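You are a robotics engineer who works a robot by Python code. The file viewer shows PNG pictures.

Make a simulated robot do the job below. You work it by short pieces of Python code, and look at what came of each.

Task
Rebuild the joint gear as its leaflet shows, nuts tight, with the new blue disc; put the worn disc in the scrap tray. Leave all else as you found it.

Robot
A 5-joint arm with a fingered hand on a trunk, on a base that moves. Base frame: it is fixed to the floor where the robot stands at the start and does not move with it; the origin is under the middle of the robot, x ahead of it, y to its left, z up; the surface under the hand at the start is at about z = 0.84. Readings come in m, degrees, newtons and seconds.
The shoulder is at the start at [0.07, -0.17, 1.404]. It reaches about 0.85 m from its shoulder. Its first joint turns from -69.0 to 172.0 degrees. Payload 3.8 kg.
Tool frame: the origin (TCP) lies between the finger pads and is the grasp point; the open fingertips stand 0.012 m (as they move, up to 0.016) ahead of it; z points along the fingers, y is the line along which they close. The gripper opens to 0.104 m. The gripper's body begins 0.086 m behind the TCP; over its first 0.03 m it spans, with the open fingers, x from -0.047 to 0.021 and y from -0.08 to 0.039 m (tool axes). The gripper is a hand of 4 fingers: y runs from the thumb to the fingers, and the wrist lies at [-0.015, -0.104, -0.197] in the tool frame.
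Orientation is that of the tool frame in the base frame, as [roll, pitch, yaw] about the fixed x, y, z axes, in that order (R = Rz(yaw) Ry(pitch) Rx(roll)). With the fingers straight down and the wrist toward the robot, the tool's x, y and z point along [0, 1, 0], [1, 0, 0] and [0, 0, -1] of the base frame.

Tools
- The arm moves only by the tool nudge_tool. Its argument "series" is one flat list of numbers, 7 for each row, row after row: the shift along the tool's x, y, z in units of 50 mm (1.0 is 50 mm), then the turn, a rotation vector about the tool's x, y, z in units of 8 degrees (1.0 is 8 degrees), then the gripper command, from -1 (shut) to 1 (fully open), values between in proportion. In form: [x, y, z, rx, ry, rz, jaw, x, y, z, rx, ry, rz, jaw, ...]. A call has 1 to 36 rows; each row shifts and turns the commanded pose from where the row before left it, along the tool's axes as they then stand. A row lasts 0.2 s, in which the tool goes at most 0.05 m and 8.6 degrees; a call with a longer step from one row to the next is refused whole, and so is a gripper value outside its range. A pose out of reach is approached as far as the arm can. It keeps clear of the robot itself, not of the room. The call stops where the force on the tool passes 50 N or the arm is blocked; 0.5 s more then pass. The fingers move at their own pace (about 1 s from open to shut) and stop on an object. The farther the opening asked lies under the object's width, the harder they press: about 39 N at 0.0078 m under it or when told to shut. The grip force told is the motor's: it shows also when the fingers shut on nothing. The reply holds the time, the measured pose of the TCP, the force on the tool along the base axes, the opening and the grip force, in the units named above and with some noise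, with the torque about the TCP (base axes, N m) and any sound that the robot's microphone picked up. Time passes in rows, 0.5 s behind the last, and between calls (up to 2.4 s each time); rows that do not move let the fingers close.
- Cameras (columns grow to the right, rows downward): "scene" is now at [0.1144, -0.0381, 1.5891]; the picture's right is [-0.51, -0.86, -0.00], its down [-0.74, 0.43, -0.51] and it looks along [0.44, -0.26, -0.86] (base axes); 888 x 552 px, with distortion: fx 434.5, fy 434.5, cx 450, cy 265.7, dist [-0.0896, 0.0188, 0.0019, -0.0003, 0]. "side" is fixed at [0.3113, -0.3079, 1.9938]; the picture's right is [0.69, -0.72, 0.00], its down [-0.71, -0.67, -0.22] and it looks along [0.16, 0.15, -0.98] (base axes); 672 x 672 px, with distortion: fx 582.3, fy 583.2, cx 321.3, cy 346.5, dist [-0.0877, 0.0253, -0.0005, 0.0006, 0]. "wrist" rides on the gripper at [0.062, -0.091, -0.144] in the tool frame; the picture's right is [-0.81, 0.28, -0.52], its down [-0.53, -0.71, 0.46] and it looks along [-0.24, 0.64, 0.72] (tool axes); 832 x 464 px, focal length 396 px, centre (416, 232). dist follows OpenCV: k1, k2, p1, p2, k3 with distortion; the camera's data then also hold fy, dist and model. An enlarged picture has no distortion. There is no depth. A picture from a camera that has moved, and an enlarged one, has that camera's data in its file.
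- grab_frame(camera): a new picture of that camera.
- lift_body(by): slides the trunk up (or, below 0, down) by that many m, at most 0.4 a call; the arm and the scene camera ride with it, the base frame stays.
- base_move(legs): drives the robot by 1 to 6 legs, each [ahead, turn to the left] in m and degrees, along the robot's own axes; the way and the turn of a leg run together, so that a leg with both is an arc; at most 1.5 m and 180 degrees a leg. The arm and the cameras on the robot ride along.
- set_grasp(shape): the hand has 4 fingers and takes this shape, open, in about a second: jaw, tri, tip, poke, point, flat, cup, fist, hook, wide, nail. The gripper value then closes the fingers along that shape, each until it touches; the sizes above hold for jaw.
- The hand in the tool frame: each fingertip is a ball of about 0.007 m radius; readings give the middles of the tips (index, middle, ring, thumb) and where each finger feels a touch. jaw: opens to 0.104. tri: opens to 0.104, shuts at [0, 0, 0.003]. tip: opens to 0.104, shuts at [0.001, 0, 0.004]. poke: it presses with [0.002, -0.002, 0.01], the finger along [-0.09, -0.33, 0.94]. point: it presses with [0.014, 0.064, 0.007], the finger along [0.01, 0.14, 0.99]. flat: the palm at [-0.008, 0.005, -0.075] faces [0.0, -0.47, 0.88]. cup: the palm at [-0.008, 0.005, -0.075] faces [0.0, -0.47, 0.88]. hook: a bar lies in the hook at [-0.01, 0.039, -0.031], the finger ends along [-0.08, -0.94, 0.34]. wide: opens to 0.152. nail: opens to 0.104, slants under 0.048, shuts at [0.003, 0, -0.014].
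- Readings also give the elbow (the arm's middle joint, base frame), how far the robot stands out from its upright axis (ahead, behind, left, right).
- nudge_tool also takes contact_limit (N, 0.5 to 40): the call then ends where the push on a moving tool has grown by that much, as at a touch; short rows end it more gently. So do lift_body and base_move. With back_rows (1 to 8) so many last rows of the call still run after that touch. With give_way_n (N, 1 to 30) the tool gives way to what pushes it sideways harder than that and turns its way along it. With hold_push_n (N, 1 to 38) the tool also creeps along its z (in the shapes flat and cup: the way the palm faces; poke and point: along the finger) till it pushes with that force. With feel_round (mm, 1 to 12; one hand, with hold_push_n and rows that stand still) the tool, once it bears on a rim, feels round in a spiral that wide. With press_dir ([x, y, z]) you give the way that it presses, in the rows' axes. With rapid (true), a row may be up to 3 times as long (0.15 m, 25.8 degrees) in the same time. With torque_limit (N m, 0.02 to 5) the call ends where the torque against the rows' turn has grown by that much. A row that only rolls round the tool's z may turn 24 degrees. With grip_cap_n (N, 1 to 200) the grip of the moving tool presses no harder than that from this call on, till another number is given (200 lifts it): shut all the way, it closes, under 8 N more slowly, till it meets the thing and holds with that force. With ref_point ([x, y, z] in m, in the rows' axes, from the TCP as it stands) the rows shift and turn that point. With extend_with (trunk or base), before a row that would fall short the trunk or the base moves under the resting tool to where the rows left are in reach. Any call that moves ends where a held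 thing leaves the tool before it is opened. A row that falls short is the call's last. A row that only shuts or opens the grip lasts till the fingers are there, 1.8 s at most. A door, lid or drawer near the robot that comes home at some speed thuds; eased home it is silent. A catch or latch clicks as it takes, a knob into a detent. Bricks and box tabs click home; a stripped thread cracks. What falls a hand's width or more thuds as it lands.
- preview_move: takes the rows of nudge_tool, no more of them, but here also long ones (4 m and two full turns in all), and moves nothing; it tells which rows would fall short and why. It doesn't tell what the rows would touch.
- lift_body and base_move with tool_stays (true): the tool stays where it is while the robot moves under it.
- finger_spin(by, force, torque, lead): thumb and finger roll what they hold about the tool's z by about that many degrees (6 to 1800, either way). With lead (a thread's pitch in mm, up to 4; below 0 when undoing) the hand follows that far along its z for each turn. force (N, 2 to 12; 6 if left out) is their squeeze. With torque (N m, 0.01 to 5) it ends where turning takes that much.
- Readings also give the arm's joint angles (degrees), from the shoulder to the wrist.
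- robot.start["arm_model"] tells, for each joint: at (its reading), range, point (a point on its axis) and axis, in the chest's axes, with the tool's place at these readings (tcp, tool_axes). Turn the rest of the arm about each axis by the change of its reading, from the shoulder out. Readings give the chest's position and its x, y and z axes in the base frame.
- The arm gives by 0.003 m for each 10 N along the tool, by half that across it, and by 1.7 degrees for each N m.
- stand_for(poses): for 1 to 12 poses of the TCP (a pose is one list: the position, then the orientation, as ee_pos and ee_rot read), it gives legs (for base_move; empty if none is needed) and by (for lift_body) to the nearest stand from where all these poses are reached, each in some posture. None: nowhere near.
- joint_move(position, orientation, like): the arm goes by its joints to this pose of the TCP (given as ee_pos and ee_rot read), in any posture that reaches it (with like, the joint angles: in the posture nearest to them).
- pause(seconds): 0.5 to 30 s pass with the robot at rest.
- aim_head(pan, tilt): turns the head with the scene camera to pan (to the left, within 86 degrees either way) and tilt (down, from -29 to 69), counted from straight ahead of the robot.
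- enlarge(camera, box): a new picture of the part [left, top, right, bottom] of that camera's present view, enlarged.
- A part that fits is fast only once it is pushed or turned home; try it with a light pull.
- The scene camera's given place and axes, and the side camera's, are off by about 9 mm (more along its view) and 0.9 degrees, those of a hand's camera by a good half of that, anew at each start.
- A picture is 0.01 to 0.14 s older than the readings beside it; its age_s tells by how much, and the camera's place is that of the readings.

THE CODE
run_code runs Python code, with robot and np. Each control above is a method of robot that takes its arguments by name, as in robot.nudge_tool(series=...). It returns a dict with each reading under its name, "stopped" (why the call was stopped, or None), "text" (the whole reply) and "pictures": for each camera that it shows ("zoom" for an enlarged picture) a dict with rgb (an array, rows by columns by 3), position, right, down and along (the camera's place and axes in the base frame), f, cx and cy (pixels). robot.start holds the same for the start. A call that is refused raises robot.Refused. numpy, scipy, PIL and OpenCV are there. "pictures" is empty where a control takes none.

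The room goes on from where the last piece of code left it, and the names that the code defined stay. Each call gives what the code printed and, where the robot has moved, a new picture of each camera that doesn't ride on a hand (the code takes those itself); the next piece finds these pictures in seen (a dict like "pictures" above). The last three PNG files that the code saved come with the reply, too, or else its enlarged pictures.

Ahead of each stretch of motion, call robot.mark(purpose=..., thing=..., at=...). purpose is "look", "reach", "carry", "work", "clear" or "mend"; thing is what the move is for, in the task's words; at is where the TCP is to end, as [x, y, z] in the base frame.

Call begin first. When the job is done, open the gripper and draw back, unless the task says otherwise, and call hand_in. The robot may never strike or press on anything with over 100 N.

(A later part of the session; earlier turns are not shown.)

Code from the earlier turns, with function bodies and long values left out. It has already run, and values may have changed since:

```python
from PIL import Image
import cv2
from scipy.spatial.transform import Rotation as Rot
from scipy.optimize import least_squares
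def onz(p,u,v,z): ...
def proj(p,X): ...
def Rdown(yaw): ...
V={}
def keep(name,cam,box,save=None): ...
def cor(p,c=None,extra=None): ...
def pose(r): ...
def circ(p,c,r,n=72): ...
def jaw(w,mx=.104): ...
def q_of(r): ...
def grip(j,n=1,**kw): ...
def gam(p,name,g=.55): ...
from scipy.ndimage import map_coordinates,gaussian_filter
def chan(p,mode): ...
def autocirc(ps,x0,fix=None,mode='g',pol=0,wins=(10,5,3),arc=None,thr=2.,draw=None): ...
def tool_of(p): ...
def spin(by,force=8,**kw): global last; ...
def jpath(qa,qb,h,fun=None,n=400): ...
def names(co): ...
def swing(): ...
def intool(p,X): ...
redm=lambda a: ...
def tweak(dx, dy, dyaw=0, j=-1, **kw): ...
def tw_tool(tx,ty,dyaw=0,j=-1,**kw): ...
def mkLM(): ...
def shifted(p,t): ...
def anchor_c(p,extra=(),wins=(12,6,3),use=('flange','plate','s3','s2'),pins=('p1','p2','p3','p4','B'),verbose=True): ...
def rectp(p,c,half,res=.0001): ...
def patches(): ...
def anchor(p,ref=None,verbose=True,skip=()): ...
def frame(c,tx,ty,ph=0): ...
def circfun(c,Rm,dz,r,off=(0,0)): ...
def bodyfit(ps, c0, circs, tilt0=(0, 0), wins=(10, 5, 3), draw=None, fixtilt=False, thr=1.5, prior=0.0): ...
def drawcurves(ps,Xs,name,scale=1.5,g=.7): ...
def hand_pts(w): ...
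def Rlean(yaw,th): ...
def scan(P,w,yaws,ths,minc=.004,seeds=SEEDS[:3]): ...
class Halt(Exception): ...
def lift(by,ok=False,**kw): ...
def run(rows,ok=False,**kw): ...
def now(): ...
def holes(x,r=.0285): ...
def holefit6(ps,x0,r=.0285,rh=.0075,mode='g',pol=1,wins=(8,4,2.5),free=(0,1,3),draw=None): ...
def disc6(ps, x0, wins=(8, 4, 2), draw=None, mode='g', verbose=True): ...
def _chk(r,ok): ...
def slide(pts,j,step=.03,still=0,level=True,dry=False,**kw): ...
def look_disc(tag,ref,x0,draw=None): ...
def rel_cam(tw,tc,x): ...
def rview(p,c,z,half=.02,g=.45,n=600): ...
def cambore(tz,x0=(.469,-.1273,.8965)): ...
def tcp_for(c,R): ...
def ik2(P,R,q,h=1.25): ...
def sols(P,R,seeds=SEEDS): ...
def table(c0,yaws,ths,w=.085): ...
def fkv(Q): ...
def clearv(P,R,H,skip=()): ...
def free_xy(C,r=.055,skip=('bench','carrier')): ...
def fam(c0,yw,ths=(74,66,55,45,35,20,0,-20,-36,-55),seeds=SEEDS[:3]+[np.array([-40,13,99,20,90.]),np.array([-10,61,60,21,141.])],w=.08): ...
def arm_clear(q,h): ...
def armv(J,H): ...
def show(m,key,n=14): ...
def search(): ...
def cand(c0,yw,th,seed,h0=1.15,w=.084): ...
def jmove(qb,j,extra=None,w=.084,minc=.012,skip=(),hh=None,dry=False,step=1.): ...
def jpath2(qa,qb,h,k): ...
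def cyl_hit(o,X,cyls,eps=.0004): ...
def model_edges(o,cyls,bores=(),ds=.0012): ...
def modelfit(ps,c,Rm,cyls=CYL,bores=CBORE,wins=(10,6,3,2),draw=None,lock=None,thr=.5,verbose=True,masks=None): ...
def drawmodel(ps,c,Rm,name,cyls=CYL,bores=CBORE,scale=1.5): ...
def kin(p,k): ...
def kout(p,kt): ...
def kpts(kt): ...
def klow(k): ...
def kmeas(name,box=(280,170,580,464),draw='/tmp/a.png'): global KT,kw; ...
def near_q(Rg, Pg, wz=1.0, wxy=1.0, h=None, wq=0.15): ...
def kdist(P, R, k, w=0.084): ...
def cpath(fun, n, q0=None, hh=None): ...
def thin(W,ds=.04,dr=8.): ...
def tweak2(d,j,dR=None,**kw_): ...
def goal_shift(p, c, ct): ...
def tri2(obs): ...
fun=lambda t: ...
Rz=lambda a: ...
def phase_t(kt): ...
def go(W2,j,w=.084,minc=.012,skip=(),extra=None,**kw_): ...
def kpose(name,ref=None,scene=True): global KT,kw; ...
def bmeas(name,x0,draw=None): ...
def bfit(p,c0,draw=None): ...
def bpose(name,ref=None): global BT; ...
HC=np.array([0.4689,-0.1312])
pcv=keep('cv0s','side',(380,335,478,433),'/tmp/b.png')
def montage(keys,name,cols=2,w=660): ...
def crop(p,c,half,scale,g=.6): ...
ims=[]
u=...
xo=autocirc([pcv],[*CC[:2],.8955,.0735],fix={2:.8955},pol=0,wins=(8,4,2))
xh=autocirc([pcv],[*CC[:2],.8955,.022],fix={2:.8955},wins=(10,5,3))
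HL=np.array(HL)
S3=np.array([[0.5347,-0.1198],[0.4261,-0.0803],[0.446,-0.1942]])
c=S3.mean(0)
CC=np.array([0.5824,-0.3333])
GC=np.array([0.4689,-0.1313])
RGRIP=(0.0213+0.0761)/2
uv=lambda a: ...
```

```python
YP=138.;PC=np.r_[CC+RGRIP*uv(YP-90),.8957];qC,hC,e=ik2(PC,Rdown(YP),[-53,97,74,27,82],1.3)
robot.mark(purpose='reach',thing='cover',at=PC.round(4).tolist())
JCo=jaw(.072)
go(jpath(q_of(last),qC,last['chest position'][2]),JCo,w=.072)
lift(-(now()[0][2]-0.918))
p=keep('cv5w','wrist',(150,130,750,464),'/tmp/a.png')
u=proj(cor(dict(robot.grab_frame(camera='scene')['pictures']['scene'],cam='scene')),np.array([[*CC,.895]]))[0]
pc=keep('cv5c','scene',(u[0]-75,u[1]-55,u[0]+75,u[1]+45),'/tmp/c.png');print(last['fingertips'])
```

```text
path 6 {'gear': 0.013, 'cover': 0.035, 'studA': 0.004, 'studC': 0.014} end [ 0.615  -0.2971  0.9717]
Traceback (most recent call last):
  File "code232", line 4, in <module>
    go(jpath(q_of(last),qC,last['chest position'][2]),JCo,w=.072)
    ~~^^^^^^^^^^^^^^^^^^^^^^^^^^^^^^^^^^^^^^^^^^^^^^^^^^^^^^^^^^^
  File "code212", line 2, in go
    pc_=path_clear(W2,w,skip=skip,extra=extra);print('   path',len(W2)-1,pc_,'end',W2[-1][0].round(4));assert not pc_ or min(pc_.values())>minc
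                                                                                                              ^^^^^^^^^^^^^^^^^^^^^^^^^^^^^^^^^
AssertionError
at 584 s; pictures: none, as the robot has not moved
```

```python
lift(0.015)
go(jpath(q_of(last),qC,last['chest position'][2]),JCo,w=.072)
lift(-(now()[0][2]-0.918))
p=keep('cv5w','wrist',(150,130,750,464),'/tmp/a.png')
u=proj(cor(dict(robot.grab_frame(camera='scene')['pictures']['scene'],cam='scene')),np.array([[*CC,.895]]))[0]
pc=keep('cv5c','scene',(u[0]-75,u[1]-55,u[0]+75,u[1]+45),'/tmp/c.png');print(last['fingertips'])
```

```text
clock: 584.6 | ee_pos: [0.4692, -0.1307, 0.9707] | ee_rot: [-179.8, -0.3, 122.2] | wrist_force: [-0.3, -1.1, -0.3] | moment: [-0.02, 0.02, 0.0] | finger_gap: 0.0511 | grasp_force: 0.1 | fingertips: [[0.0007, 0.0319, 0.0042], [-0.0088, -0.0034, -0.046], [-0.0244, -0.0061, -0.0551], [-0.0007, -0.0339, 0.0026]] | joint angles: [-53.2, 90.7, 0.0, 125.9, 0.0, -34.3, 89.1] | chest position: [-0.0003, -0.0, 1.3879]
   path 6 {'gear': 0.029, 'studA': 0.019, 'studC': 0.025} end [ 0.615  -0.2971  0.9874]
clock: 586.3 | ee_pos: [0.6158, -0.2974, 0.9871] | ee_rot: [179.9, -0.1, 138.1] | wrist_force: [-0.4, -1.3, 0.0] | moment: [-0.02, -0.02, -0.01] | finger_gap: 0.0696 | grasp_force: 0.1 | fingertips: [[0.0002, 0.0427, 0.0042], [-0.0088, -0.0034, -0.046], [-0.0244, -0.0061, -0.0551], [-0.0003, -0.0444, 0.0027]] | joint angles: [-53.0, 96.9, 0.0, 74.0, 0.0, 26.9, 82.5] | joints allow a turn about the tool's z of: [0.0, 0.0] | chest position: [-0.0005, -0.0003, 1.3877]
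clock: 587.6 | ee_pos: [0.6145, -0.2962, 0.9194] | ee_rot: [-180.0, 0.0, 138.0] | wrist_force: [-0.1, 0.3, -0.2] | moment: [-0.02, 0.01, -0.04] | finger_gap: 0.0696 | grasp_force: 0.1 | fingertips: [[0.0002, 0.0427, 0.0042], [-0.0088, -0.0034, -0.046], [-0.0244, -0.0061, -0.0551], [-0.0003, -0.0444, 0.0027]] | joint angles: [-53.1, 96.9, 0.0, 74.1, 0.0, 26.7, 82.5] | chest position: [0.0002, -0.0012, 1.32]
[[0.0002, 0.0427, 0.0042], [-0.0088, -0.0034, -0.046], [-0.0244, -0.0061, -0.0551], [-0.0003, -0.0444, 0.0027]]
at 588 s; pictures: scene, side, a.png, c.png
```

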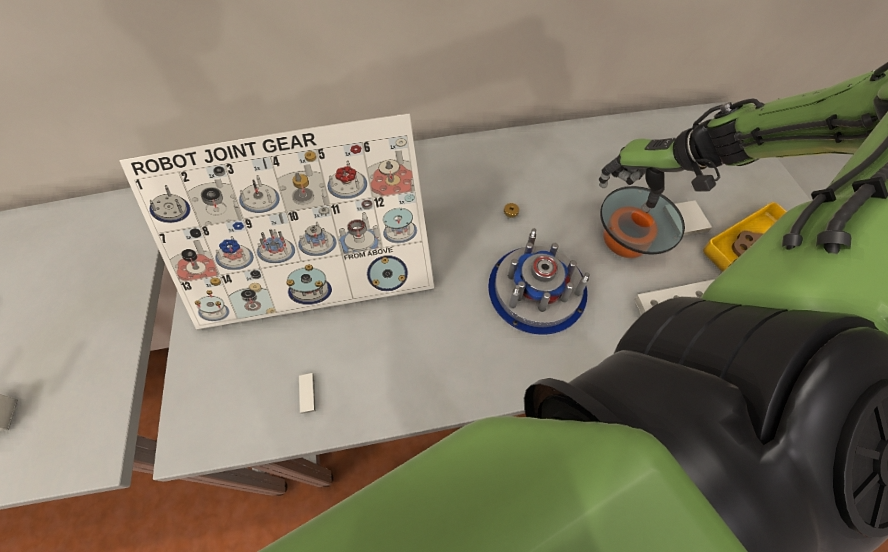

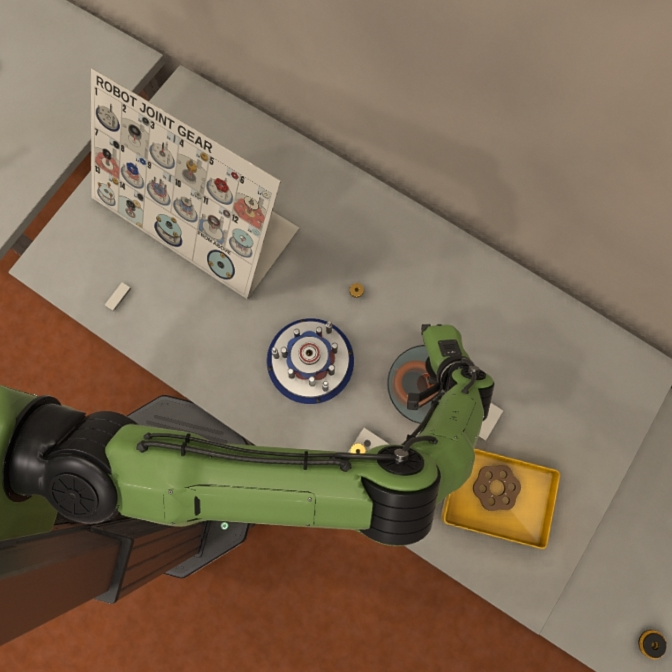

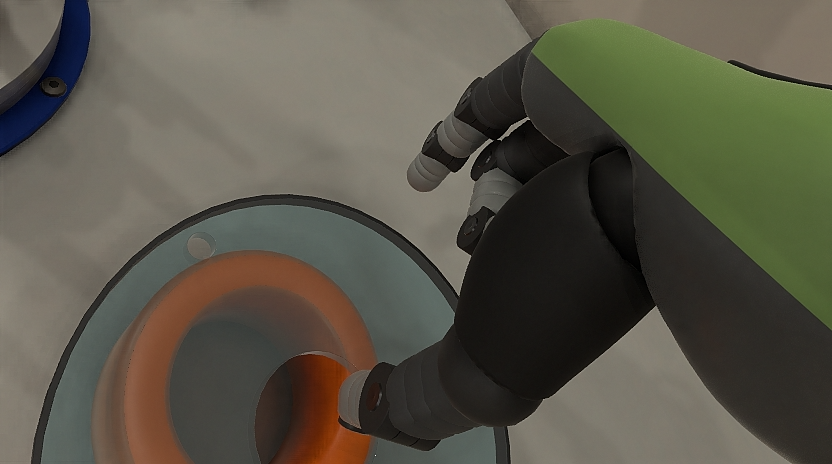

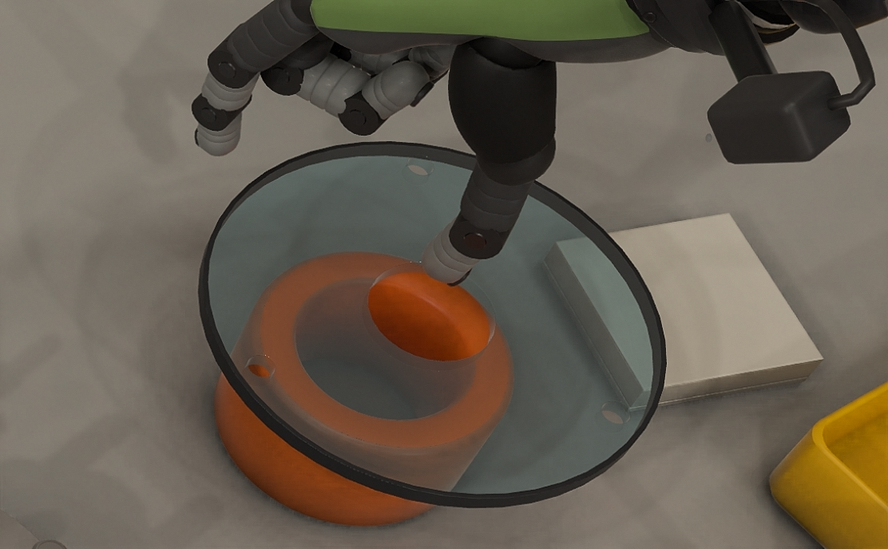

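```python
RCV,TCV,RHO,RST,rST=0.0761,0.0073,0.0214,0.0668,0.0046
def cover_edges(o,ds=.0015):
    X=[];T=[];K=[]
    for k,((cx,cy),r,hole,d) in enumerate([((0,0),RCV,0,ds),((0,0),RHO,1,ds)]+[((RST*np.cos(a),RST*np.sin(a)),rST,1,ds/3) for a in np.radians([0,120,240])]):
        v=np.array([o[0]-cx,o[1]-cy]);L=np.linalg.norm(v);a0=np.arctan2(v[1],v[0]);t=np.arange(0,2*np.pi,d/r)
        for z in (TCV/2,-TCV/2):
            P=np.c_[cx+r*np.cos(t),cy+r*np.sin(t),0*t+z];Q=P+(o-P)*((-z-z)/(o[2]-z));rq=np.hypot(Q[:,0]-cx,Q[:,1]-cy)
            m=(rq<r) if hole else (rq>r)
            X.append(P[m]);T.append(np.c_[-np.sin(t),np.cos(t),0*t][m]);K.append(np.full(m.sum(),k))
    return np.vstack(X),np.vstack(T),np.concatenate(K)
def hand_mask(p,X,w,grow=.004):
    # True where the hand's balls hide the points X
    P,R=tool_of(p) if p['cam']=='wrist' else pose(last);H=hand_pts(w);H=np.vstack([H]+[(H[i]+H[i+1])[None]/2 for i in (0,1,2,3,11,12,13,14,15,16)]);C=P+H[:,:3]@R.T;o=np.array(cor(p)['position']);D=X-o;L=np.linalg.norm(D,axis=1);D=D/L[:,None]
    m=np.zeros(len(X),bool)
    for c,r in zip(C,H[:,3]):
        if np.linalg.norm(c-o)<r+.02: continue
        s=D@(c-o);m|=(np.linalg.norm(c-o-s[:,None]*D,axis=1)<r+grow)&(s<L+r)&(s>0)
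    return m
def coverfit(ps,c,Rm,wins=(12,6,3,2),draw=None,lock=None,w=.06,use=(0,1,2,3,4)):
    c=np.array(c,float);Is=[gaussian_filter(chan(p,'g'),1.) for p in ps];qs=[cor(p) for p in ps];w_=np.zeros(6) if lock is None else np.array(lock,float)*1e4
    for wn in wins:
        data=[]
        for p,q,I in zip(ps,qs,Is):
            X,T,K=cover_edges((np.array(q['position'])-c)@Rm);m=~hand_mask(p,c+X@Rm.T,w)&np.isin(K,use);X,T,K=X[m],T[m],K[m]
            U=proj(q,c+X@Rm.T);Tt=proj(q,c+(X+1e-4*T)@Rm.T)-U;N=np.c_[Tt[:,1],-Tt[:,0]];N/=np.linalg.norm(N,axis=1)[:,None]+1e-12
            sg=np.sign(((proj(q,c+(X+1e-4*np.c_[T[:,1],-T[:,0],T[:,2]])@Rm.T)-U)*N).sum(1));N*=sg[:,None]
            s=np.arange(-wn,wn+.01,.25);pp=U[:,None,:]+s[None,:,None]*N[:,None,:];ins=(pp.min((1,2))>1)&(pp[...,0].max(1)<I.shape[1]-2)&(pp[...,1].max(1)<I.shape[0]-2)
            g=np.gradient(map_coordinates(I,[pp[...,1],pp[...,0]],order=3,prefilter=False,mode='nearest'),.25,axis=1);g=np.where((K==0)[:,None],g,np.abs(g))*np.exp(-.5*(s/wn)**2);i=g.argmax(1);m=ins&(g.max(1)>.6)&(i>0)&(i<len(s)-1)
            data.append((q,X[m],N[m],pp[np.arange(len(U)),i][m],K[m]))
        def f(y):
            R2=Rot.from_rotvec(y[3:]).as_matrix()@Rm;return np.concatenate([((proj(q,c+y[:3]+X@R2.T)-E)*N).sum(1) for q,X,N,E,K in data]+[y*w_*[30,30,30,1,1,1]+y*[0,0,0,0,0,3]])
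        s=least_squares(f,np.zeros(6),x_scale=[.001]*3+[.02]*3,loss='cauchy',f_scale=.15*wn+.25,max_nfev=40);c=c+s.x[:3];Rm=Rot.from_rotvec(s.x[3:]).as_matrix()@Rm
    a=Rm[:,2];K=np.concatenate([d[4] for d in data]);e=np.abs(s.fun[:-6])<.8
    print('   cover',c.round(4),'axis',a.round(3),'az',np.degrees(np.arctan2(Rm[1,0],Rm[0,0])).round(2),[(int(e[K==k].sum()),int((K==k).sum())) for k in range(5)],('tool '+str(intool(ps[0],c).round(4))+' axis_t '+str((tool_of(ps[0])[1].T@a).round(3))) if ps[0]['cam']=='wrist' else '')
    if draw: drawcurves(ps,[c+cover_edges((np.array(qs[0]['position'])-c)@Rm,.003)[0]@Rm.T],draw) if len(ps)==1 else None
    return c,Rm
cv=(np.r_[CC,.8917],Rz(-10.8))
cw=coverfit([p],*cv,w=.07,draw='/tmp/a.png');coverfit([p],*cv,w=.07,lock=[0,0,0,1,1,0]);coverfit([p],*cv,w=.07,lock=[0,0,1,1,1,0])
cc_=coverfit([pc],*cv,w=.07,draw='/tmp/b.png');cs_=coverfit([pcv],*cv,w=.07,lock=[0,0,1,1,1,0])
pg=keep('g40s','side',(272,316,348,392));gam(pg,'/tmp/c.png',.8)
xs=autocirc([pg],[*HC,.917,.0182],fix={2:.917},mode=redm,pol=-1);xs=autocirc([pg],[*HC,.9183,.0064],fix={2:.9183});
for s_ in S3: autocirc([pg],[*s_,.9275,.003],fix={2:.9275},wins=(4,2))
```

```text
cover [ 0.5812 -0.333   0.8937] axis [0.008 0.007 1.   ] az -11.36 [(123, 123), (34, 34), (0, 0), (20, 42), (0, 0)] tool [ 0.0016 -0.0483  0.0253] axis_t [-0.002  0.012 -1.   ]
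   cover [ 0.5812 -0.3331  0.8932] axis [0. 0. 1.] az -11.43 [(122, 122), (32, 34), (0, 0), (24, 42), (0, 0)] tool [ 0.0016 -0.0483  0.0258] axis_t [-0.     0.001 -1.   ]
   cover [ 0.5817 -0.3325  0.8917] axis [-0. -0.  1.] az -11.39 [(123, 123), (7, 34), (0, 0), (17, 39), (0, 0)] tool [ 0.0016 -0.0475  0.0273] axis_t [-0.     0.001 -1.   ]
   cover [ 0.5784 -0.3294  0.8972] axis [ 0.01  -0.005  1.   ] az -10.08 [(295, 295), (35, 62), (9, 18), (22, 26), (13, 24)] 
   cover [ 0.5822 -0.3326  0.8917] axis [-0. -0.  1.] az -10.53 [(110, 160), (0, 7), (0, 0), (22, 38), (24, 24)] 
   circ [ 0.4684 -0.1308  0.917   0.0183] inliers 118 / 120
   circ [ 0.4677 -0.1307  0.9183  0.0066] inliers 78 / 119
   circ [ 0.535  -0.1195  0.9275  0.003 ] inliers 120 / 120
   circ [ 0.4263 -0.0796  0.9275  0.003 ] inliers 115 / 115
   circ [ 0.4461 -0.1937  0.9275  0.003 ] inliers 120 / 120
at 588 s; pictures: a.png, b.png, c.png
```

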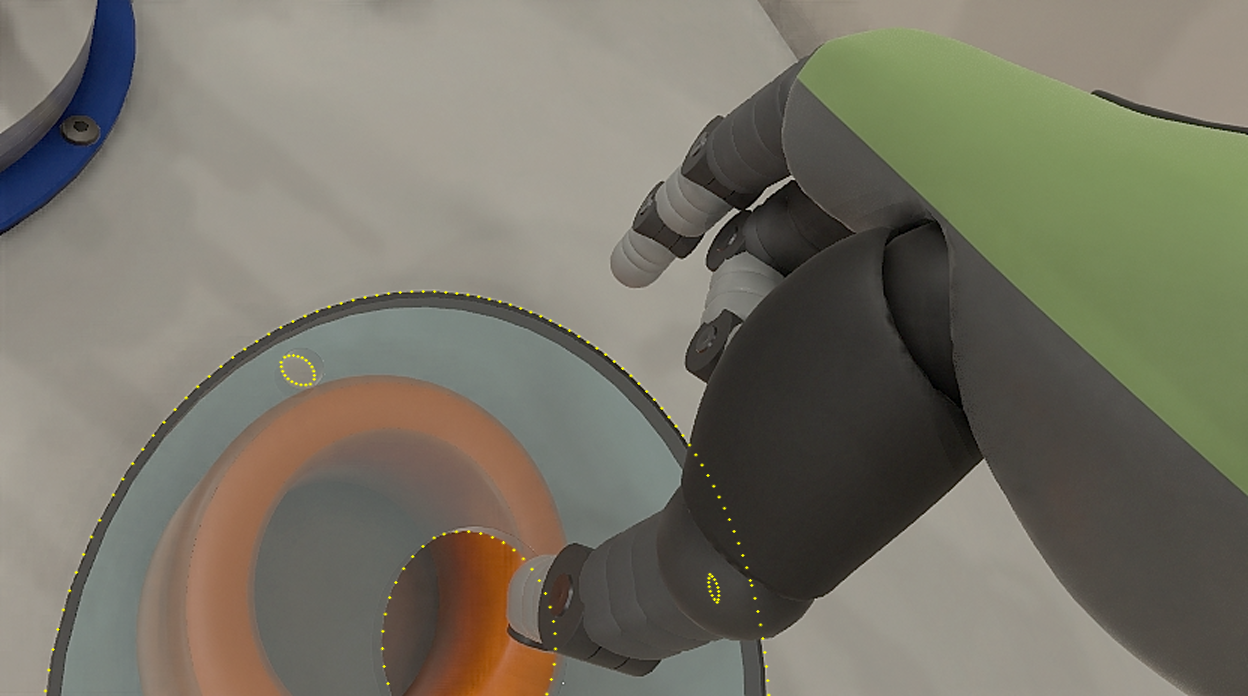

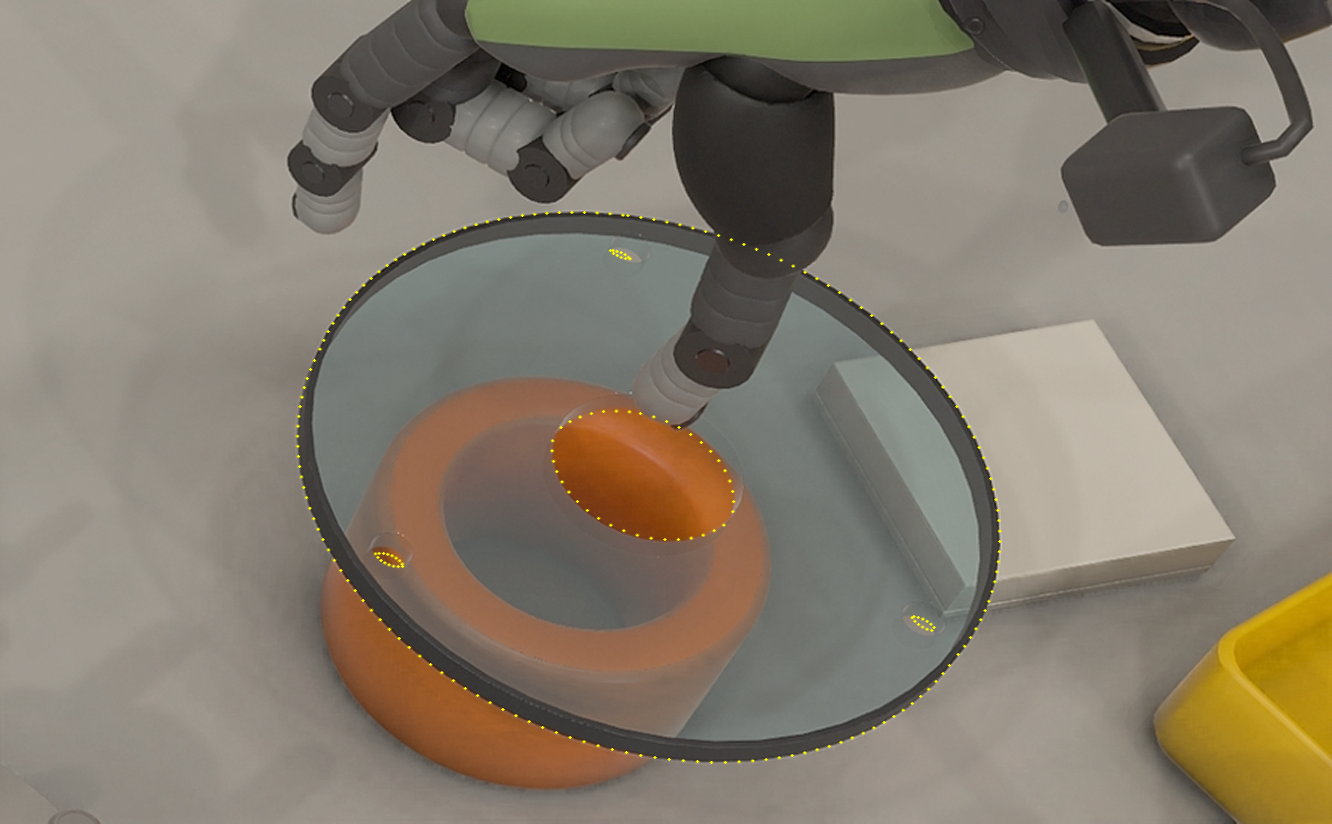

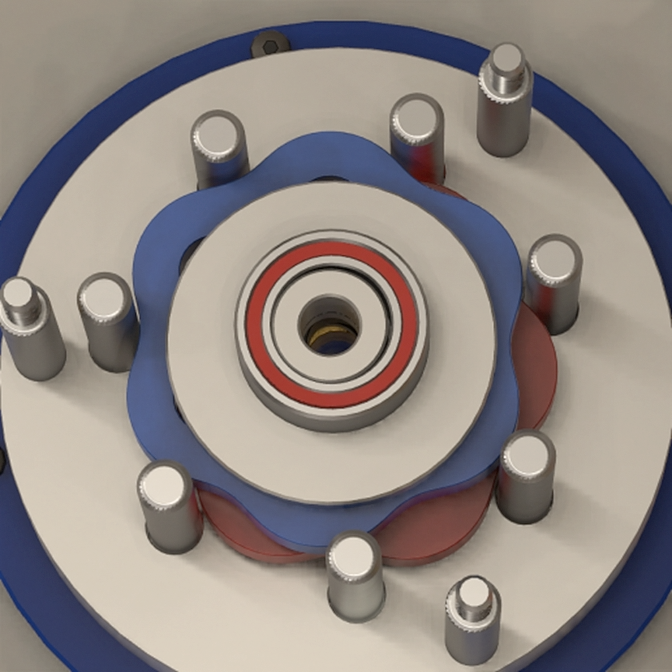

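```python
for r_ in (0.0761,0.0764,0.0767,0.077):
    RCV=r_;print(r_);coverfit([pcv],*cv,w=.07,lock=[0,0,1,1,1,0],use=(0,));coverfit([p],*cv,w=.07,lock=[0,0,0,1,1,0],use=(0,));coverfit([pc],*cv,w=.07,lock=[0,0,0,1,1,0],use=(0,))
pz=keep('cv5z','wrist',(265,285,325,325));gam(pz,'/tmp/a.png',.6)
```

```text
0.0761
   cover [ 0.5823 -0.3325  0.8917] axis [-0. -0.  1.] az -10.8 [(112, 157), (0, 0), (0, 0), (0, 0), (0, 0)] 
   cover [ 0.5815 -0.3326  0.8922] axis [-0.  0.  1.] az -7.39 [(123, 123), (0, 0), (0, 0), (0, 0), (0, 0)] tool [ 0.0016 -0.0478  0.0268] axis_t [-0.     0.001 -1.   ]
   cover [ 0.5663 -0.3203  0.9131] axis [ 0.011 -0.003  1.   ] az -18.19 [(295, 296), (0, 0), (0, 0), (0, 0), (0, 0)] 
0.0764
   cover [ 0.5825 -0.3328  0.8917] axis [-0. -0.  1.] az -10.8 [(146, 165), (0, 0), (0, 0), (0, 0), (0, 0)] 
   cover [ 0.5818 -0.3327  0.8916] axis [-0.  0.  1.] az -7.81 [(123, 123), (0, 0), (0, 0), (0, 0), (0, 0)] tool [ 0.0014 -0.0476  0.0274] axis_t [-0.     0.001 -1.   ]
   cover [ 0.5768 -0.3281  0.8992] axis [ 0.014 -0.001  1.   ] az -10.11 [(72, 73), (0, 0), (0, 0), (0, 0), (0, 0)] 
0.0767
   cover [ 0.5827 -0.3331  0.8917] axis [ 0. -0.  1.] az -10.8 [(165, 165), (0, 0), (0, 0), (0, 0), (0, 0)] 
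   cover [ 0.5821 -0.3328  0.8909] axis [-0.  0.  1.] az -7.69 [(124, 124), (0, 0), (0, 0), (0, 0), (0, 0)] tool [ 0.0011 -0.0475  0.0281] axis_t [-0.     0.001 -1.   ]
   cover [ 0.5773 -0.3286  0.8986] axis [ 0.013 -0.002  1.   ] az -13.24 [(47, 48), (0, 0), (0, 0), (0, 0), (0, 0)] 
0.077
   cover [ 0.5828 -0.3332  0.8917] axis [0. 0. 1.] az -17.74 [(166, 166), (0, 0), (0, 0), (0, 0), (0, 0)] 
   cover [ 0.5825 -0.3328  0.8902] axis [-0.  0.  1.] az -8.68 [(124, 124), (0, 0), (0, 0), (0, 0), (0, 0)] tool [ 0.0008 -0.0473  0.0288] axis_t [-0.     0.001 -1.   ]
   cover [ 0.5838 -0.3334  0.89  ] axis [ 0.01  -0.005  1.   ] az -4.95 [(298, 298), (0, 0), (0, 0), (0, 0), (0, 0)]
at 588 s; pictures: a.png
```

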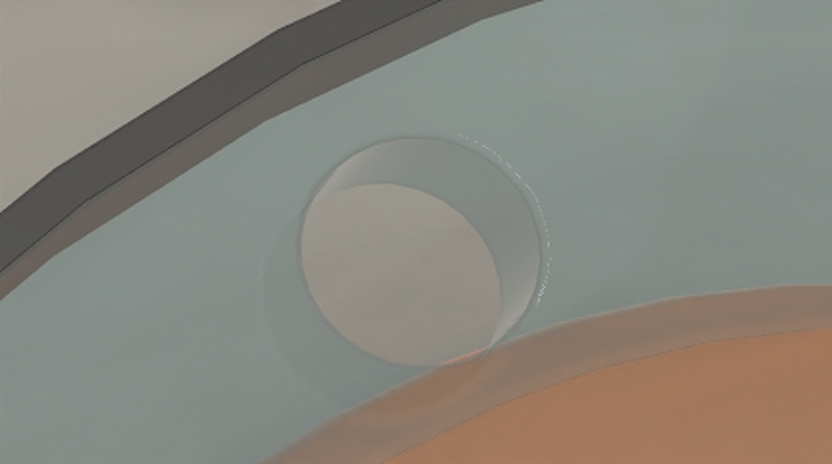

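```python
RCV,RHO,rST,THO=0.0767,0.0215,0.0047,0.0061
def cover_edges(o,ds=.0015):
    X=[];T=[];K=[]
    for k,((cx,cy),r,hole,d) in enumerate([((0,0),RCV,0,ds),((0,0),RHO,1,ds)]+[((RST*np.cos(a),RST*np.sin(a)),rST,1,ds/3) for a in np.radians([0,120,240])]):
        t=np.arange(0,2*np.pi,d/r);tt=THO if hole else TCV
        for z in (tt/2,-tt/2):
            P=np.c_[cx+r*np.cos(t),cy+r*np.sin(t),0*t+z];Q=P+(o-P)*((-z-z)/(o[2]-z));rq=np.hypot(Q[:,0]-cx,Q[:,1]-cy)
            m=(rq<r) if hole else (rq>r)
            X.append(P[m]);T.append(np.c_[-np.sin(t),np.cos(t),0*t][m]);K.append(np.full(m.sum(),k))
    return np.vstack(X),np.vstack(T),np.concatenate(K)
cw=coverfit([p],*cv,w=.07,lock=[0,0,0,1,1,0]);coverfit([pcv],*cv,w=.07,lock=[0,0,1,1,1,0]);coverfit([pc],*cv,w=.07)
CT0=np.array([.0003,-.0491,.004]);s=goal_shift(p,cw[0],CT0);print(s)
dz=tweak2(s,JCo)
BOXC=(150,130,750,464)
p=keep('cv6w','wrist',BOXC);cw=coverfit([p],*cw,w=.07,lock=[0,0,0,1,1,0]);s=goal_shift(p,cw[0],CT0);print(s)
lift(s[2],contact_limit=3)
p=keep('cv7w','wrist',BOXC);cw=coverfit([p],*cw,w=.07,lock=[0,0,0,1,1,0],draw='/tmp/a.png')
u=proj(cor(dict(robot.grab_frame(camera='scene')['pictures']['scene'],cam='scene')),np.array([[*CC,.895]]))[0]
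pc=keep('cv7c','scene',(u[0]-75,u[1]-55,u[0]+75,u[1]+45),'/tmp/c.png')
```

```text
cover [ 0.5819 -0.3332  0.8919] axis [0. 0. 1.] az -11.38 [(123, 123), (27, 34), (0, 0), (43, 48), (0, 0)] tool [ 0.001  -0.0479  0.0271] axis_t [-0.     0.001 -1.   ]
   cover [ 0.5828 -0.3331  0.8917] axis [ 0. -0.  1.] az -10.99 [(165, 165), (2, 7), (0, 0), (30, 48), (25, 25)] 
   cover [ 0.5822 -0.3322  0.8922] axis [ 0.009 -0.004  1.   ] az -11.17 [(298, 298), (62, 67), (15, 31), (21, 30), (35, 35)] 
[ 0.0003  0.0013 -0.0231]
   tweak2 dz mm 0.25
clock: 588.3 | ee_pos: [0.6155, -0.2959, 0.9203] | ee_rot: [-180.0, -0.1, 138.0] | wrist_force: [-0.5, -0.1, -0.3] | moment: [0.0, -0.01, -0.04] | finger_gap: 0.0696 | grasp_force: 0.2 | fingertips: [[0.0002, 0.0427, 0.0042], [-0.0088, -0.0034, -0.046], [-0.0244, -0.0061, -0.0551], [-0.0003, -0.0444, 0.0027]] | joint angles: [-53.1, 97.0, 0.0, 74.3, 0.0, 26.5, 82.6] | joints allow a turn about the tool's z of: [0.0, 0.0] | chest position: [0.0003, -0.0012, 1.32]
   cover [ 0.583  -0.3331  0.8911] axis [0. 0. 1.] az -11.38 [(122, 122), (24, 32), (0, 0), (44, 48), (0, 0)] tool [-0.0005 -0.048   0.0274] axis_t [ 0.001  0.    -1.   ]
[ 0.0013  0.0002 -0.0234]
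clock: 590.3 | ee_pos: [0.6151, -0.2953, 0.8956] | ee_rot: [-180.0, 0.0, 137.9] | wrist_force: [-0.6, -0.4, 0.0] | moment: [0.01, -0.01, -0.01] | finger_gap: 0.0696 | grasp_force: 0.1 | fingertips: [[0.0002, 0.0427, 0.0042], [-0.0088, -0.0034, -0.046], [-0.0244, -0.0061, -0.0551], [-0.0003, -0.0444, 0.0027]] | joint angles: [-53.1, 97.1, 0.0, 74.4, 0.0, 26.3, 82.7] | chest position: [0.0001, 0.0007, 1.2958]
   cover [ 0.5839 -0.3331  0.8911] axis [0. 0. 1.] az -11.36 [(117, 117), (18, 32), (0, 0), (44, 48), (0, 0)] tool [-0.0003 -0.0487  0.0042] axis_t [ 0.001 -0.001 -1.   ]
at 590 s; pictures: scene, side, a.png, c.png
```

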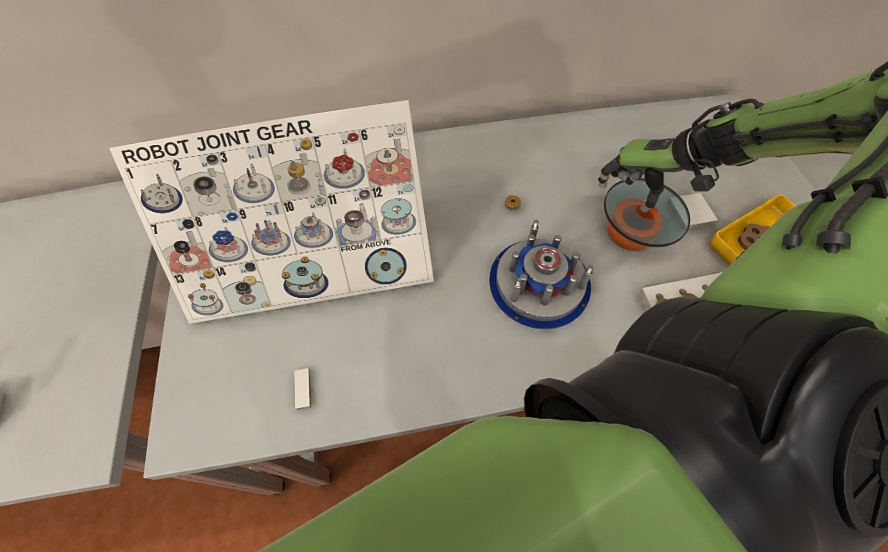

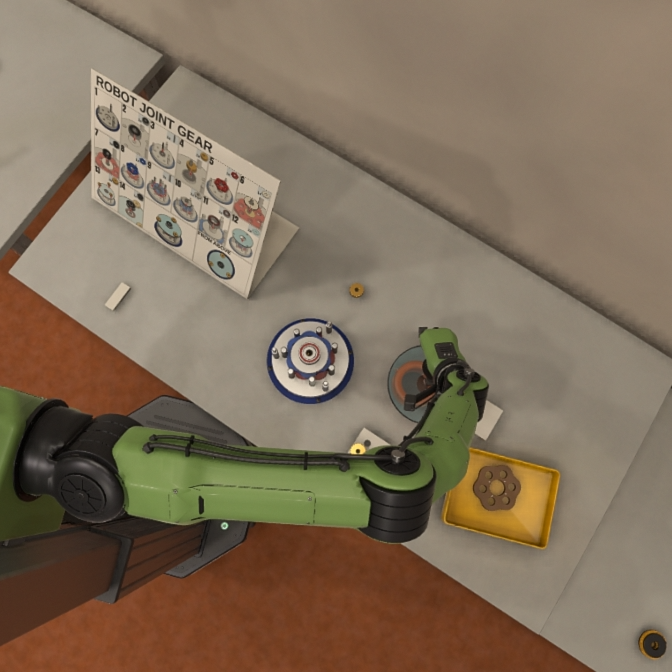

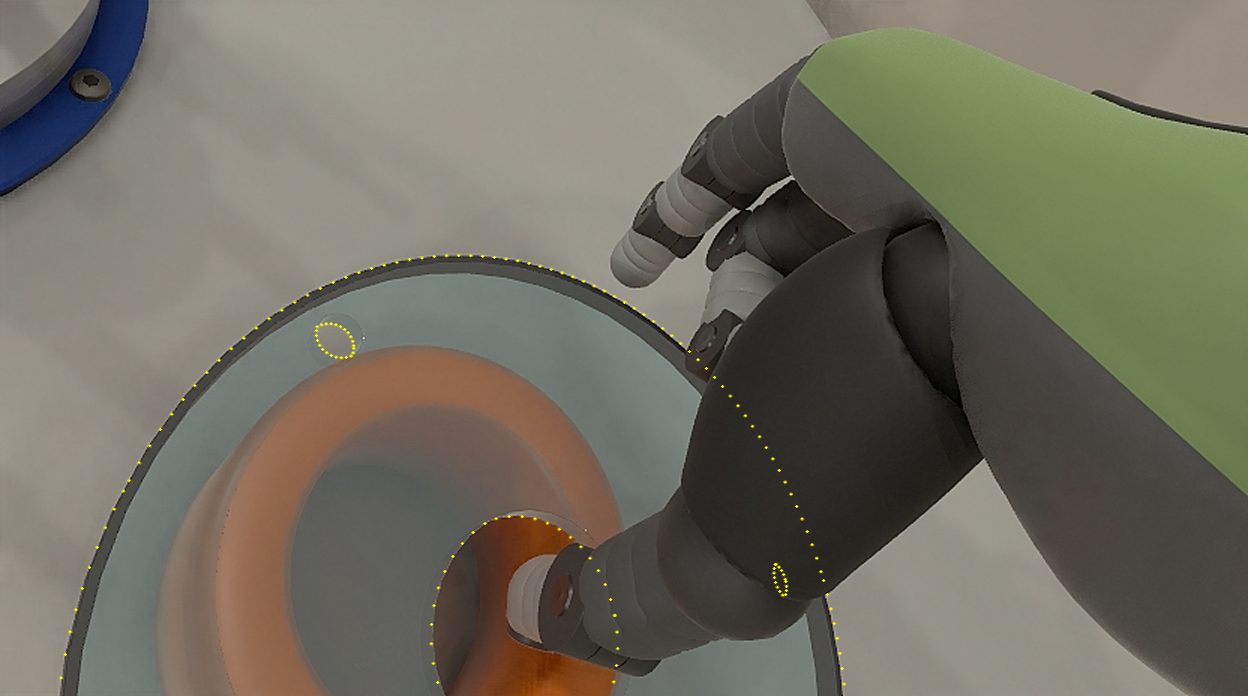

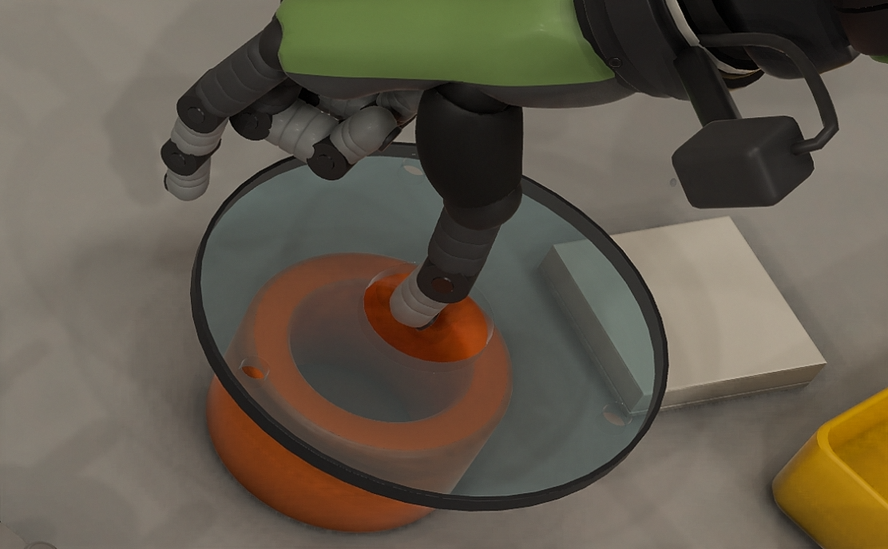

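```python
JC=jaw(.042)
grip(JC,2,grip_cap_n=13)
CVT=kin(p,cw)
def cmeas(name,draw='/tmp/a.png',lock=None):
    global cw,CVT
    p=keep(name,'wrist',BOXC);cw=coverfit([p],*kout(p,CVT),w=.052,draw=draw,lock=lock);CVT=kin(p,cw);return p
p=cmeas('cv8w',None)
robot.mark(purpose='carry',thing='cover',at=[*(GC+0.049*uv(69)).round(4),0.928])
lift(0.008)
p=cmeas('cv9w')
u=proj(cor(dict(robot.grab_frame(camera='scene')['pictures']['scene'],cam='scene')),np.array([[*CC,.9]]))[0]
pc=keep('cv9c','scene',(u[0]-75,u[1]-55,u[0]+75,u[1]+45),'/tmp/c.png');coverfit([pc],*cw,w=.052)
```

```text
clock: 591.8 | ee_pos: [0.615, -0.2955, 0.8956] | ee_rot: [-180.0, 0.0, 137.9] | wrist_force: [0.3, 0.0, -0.2] | mean force: [-0.02, -0.27, 0.01] | moment: [0.0, -0.01, -0.03] | finger_gap: 0.0484 | grasp_force: 13.0 | fingertips: [[-0.0002, 0.0318, 0.0038], [-0.0094, -0.0032, -0.0552], [-0.0248, -0.008, -0.0627], [0.0006, -0.0322, 0.0024]] | touch: [[0.0002, 0.0271, 0.0047], -, -, [-0.0005, -0.0277, 0.0031]] | joint angles: [-53.1, 97.1, 0.0, 74.4, 0.0, 26.3, 82.7] | joints allow a turn about the tool's z of: [0.0, 0.0] | chest position: [0.0, 0.0006, 1.2958]
   cover [ 0.5843 -0.3333  0.8919] axis [0.012 0.007 1.   ] az -11.53 [(105, 105), (24, 24), (0, 0), (43, 47), (0, 0)] tool [-0.0006 -0.0483  0.0033] axis_t [-0.003  0.013 -1.   ]
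clock: 592.7 | ee_pos: [0.6159, -0.2969, 0.9035] | ee_rot: [180.0, -0.1, 137.9] | wrist_force: [-0.2, 0.2, -1.4] | moment: [0.01, -0.07, 0.04] | finger_gap: 0.0471 | grasp_force: 13.4 | fingertips: [[0.0001, 0.0314, 0.0036], [-0.009, -0.0022, -0.0585], [-0.0249, -0.0058, -0.065], [-0.0001, -0.0332, 0.0029]] | touch: [[0.0003, 0.0269, 0.0043], -, -, [0.0007, -0.0279, 0.0055]] | joint angles: [-53.0, 96.9, 0.0, 74.4, 0.0, 26.4, 82.6] | chest position: [0.0004, 0.0003, 1.3047]
   cover [ 0.5823 -0.3321  0.8961] axis [-0.009 -0.031  0.999] az -11.76 [(105, 105), (25, 25), (0, 0), (45, 48), (0, 0)] tool [-0.0003 -0.0484  0.0063] axis_t [-0.011 -0.028 -1.   ]
   cover [ 0.5821 -0.3329  0.895 ] axis [-0.013 -0.045  0.999] az -11.58 [(238, 241), (46, 49), (4, 6), (32, 36), (33, 33)]
at 593 s; pictures: scene, side, a.png, c.png
```

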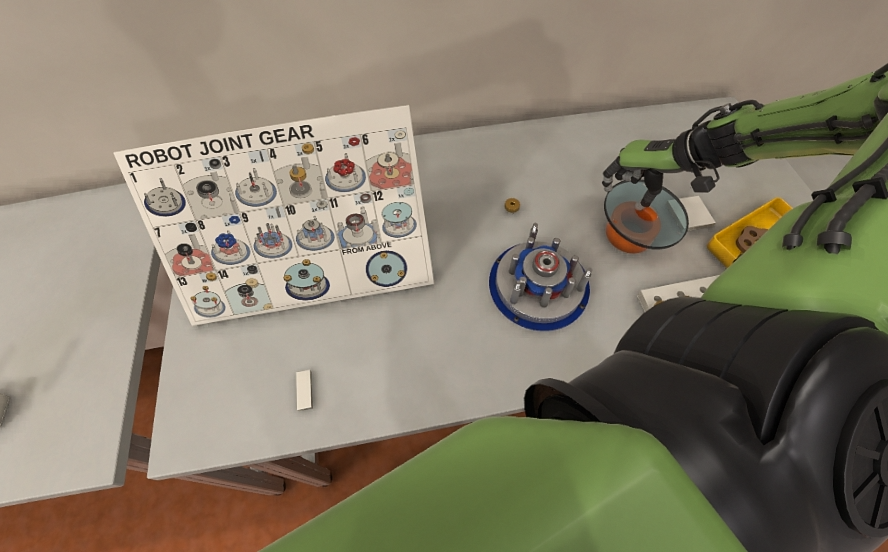

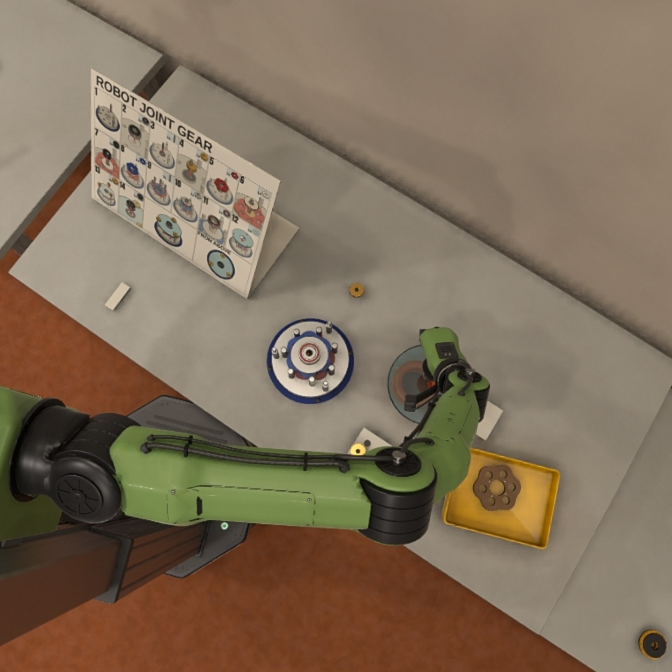

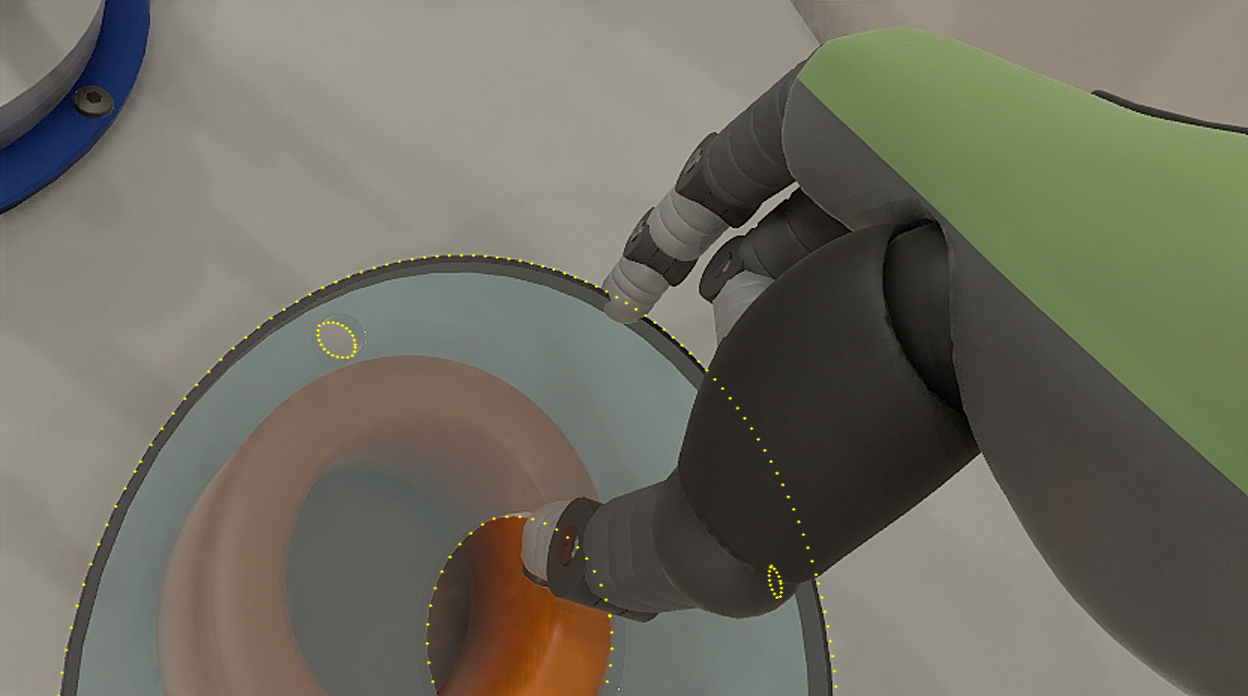

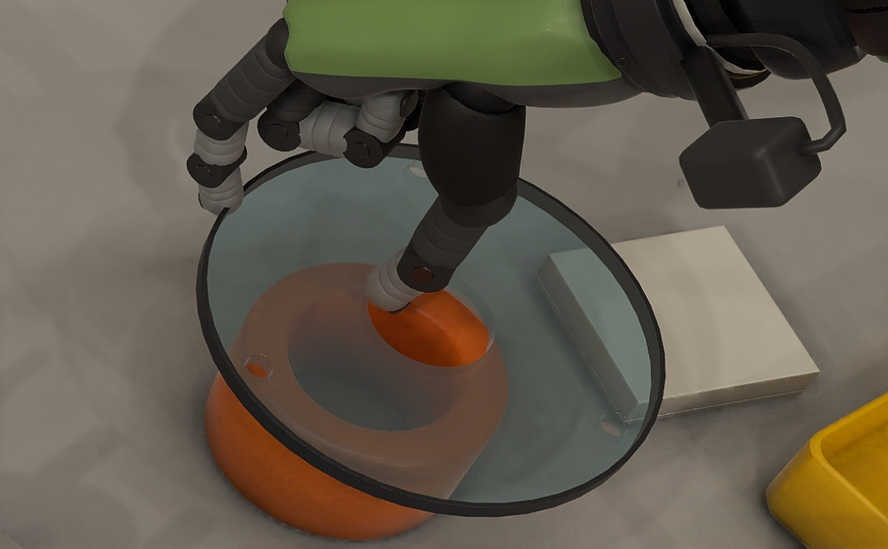

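```python
robot.mark(purpose='mend',thing='cover (deeper pinch)',at=[0.615,-0.2955,0.8935])
lift(-0.008,ok=True,contact_limit=5)
run([[0,0,0,0,0,0,jaw(w)] for w in (.05,.056,.063)])
p=cmeas('cv10w',None,lock=None);cl=coverfit([p],cw[0],Rz(-11.4),w=.06,lock=[0,0,0,1,1,0])
s=goal_shift(p,cl[0],[.0003,-.0491,.002]);print(s)
lift(s[2],contact_limit=3)
p=cmeas('cv11w');cl=coverfit([p],cw[0],Rz(-11.4),w=.06,lock=[0,0,0,1,1,0])
```

```text
clock: 593.5 | ee_pos: [0.6164, -0.2968, 0.9038] | ee_rot: [-179.9, 0.0, 138.0] | wrist_force: [0.6, 0.3, -0.3] | moment: [0.0, -0.02, 0.01] | finger_gap: 0.0262 | grasp_force: 13.1 | fingertips: [[0.0025, 0.0099, 0.0007], [-0.0095, -0.0027, -0.0571], [-0.0247, -0.0037, -0.0649], [0.0011, -0.011, 0.0]] | joint angles: [-53.1, 97.3, 0.0, 74.2, 0.0, 26.6, 82.9] | chest position: [0.0005, 0.0006, 1.3042] | stopped: the force on the tool changed by as much as was asked; the commanded pose is now the measured one
clock: 595.5 | ee_pos: [0.6161, -0.2967, 0.9039] | ee_rot: [-180.0, 0.0, 138.0] | wrist_force: [0.7, -0.4, 0.2] | mean force: [0.11, 0.23, 0.07] | moment: [-0.01, -0.01, -0.03] | finger_gap: 0.0618 | grasp_force: 0.1 | fingertips: [[0.0, 0.0373, 0.0044], [-0.0092, -0.0036, -0.0473], [-0.0252, -0.0073, -0.0549], [0.0002, -0.0392, 0.0022]] | joint angles: [-53.0, 97.3, 0.0, 74.2, 0.0, 26.6, 82.9] | joints allow a turn about the tool's z of: [0.0, 0.0] | chest position: [0.0002, 0.0005, 1.3042]
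   cover [ 0.5852 -0.332   0.8914] axis [0.013 0.008 1.   ] az -12.2 [(108, 108), (27, 28), (0, 0), (20, 32), (0, 0)] tool [ 0.0001 -0.0475  0.0125] axis_t [-0.004  0.014 -1.   ]
   cover [ 0.5851 -0.332   0.8908] axis [0. 0. 1.] az -9.99 [(112, 112), (18, 29), (0, 0), (44, 47), (0, 0)] tool [ 0.0001 -0.0476  0.0131] axis_t [ 0.001 -0.001 -1.   ]
[ 0.0012  0.001  -0.0111]
clock: 596.8 | ee_pos: [0.6166, -0.2966, 0.8933] | ee_rot: [-180.0, -0.1, 137.9] | wrist_force: [-0.3, -0.1, -0.4] | moment: [0.03, -0.02, 0.03] | finger_gap: 0.0619 | grasp_force: 0.1 | fingertips: [[0.0, 0.0373, 0.0044], [-0.0092, -0.0036, -0.0473], [-0.0252, -0.0073, -0.0549], [0.0002, -0.0392, 0.0022]] | joint angles: [-53.1, 97.2, 0.0, 74.3, 0.0, 26.5, 82.8] | chest position: [-0.0005, 0.0001, 1.2925]
   cover [ 0.5857 -0.3311  0.885 ] axis [-0.025 -0.035  0.999] az -10.5 [(105, 105), (15, 23), (0, 0), (43, 48), (0, 0)] tool [-0.0006 -0.046   0.0076] axis_t [-0.005 -0.044 -0.999]
   cover [ 0.585  -0.3322  0.8899] axis [0. 0. 1.] az -9.97 [(104, 106), (21, 28), (0, 0), (44, 47), (0, 0)] tool [-0.0008 -0.0472  0.0027] axis_t [-0.    -0.001 -1.   ]
at 597 s; pictures: scene, side, a.png
```

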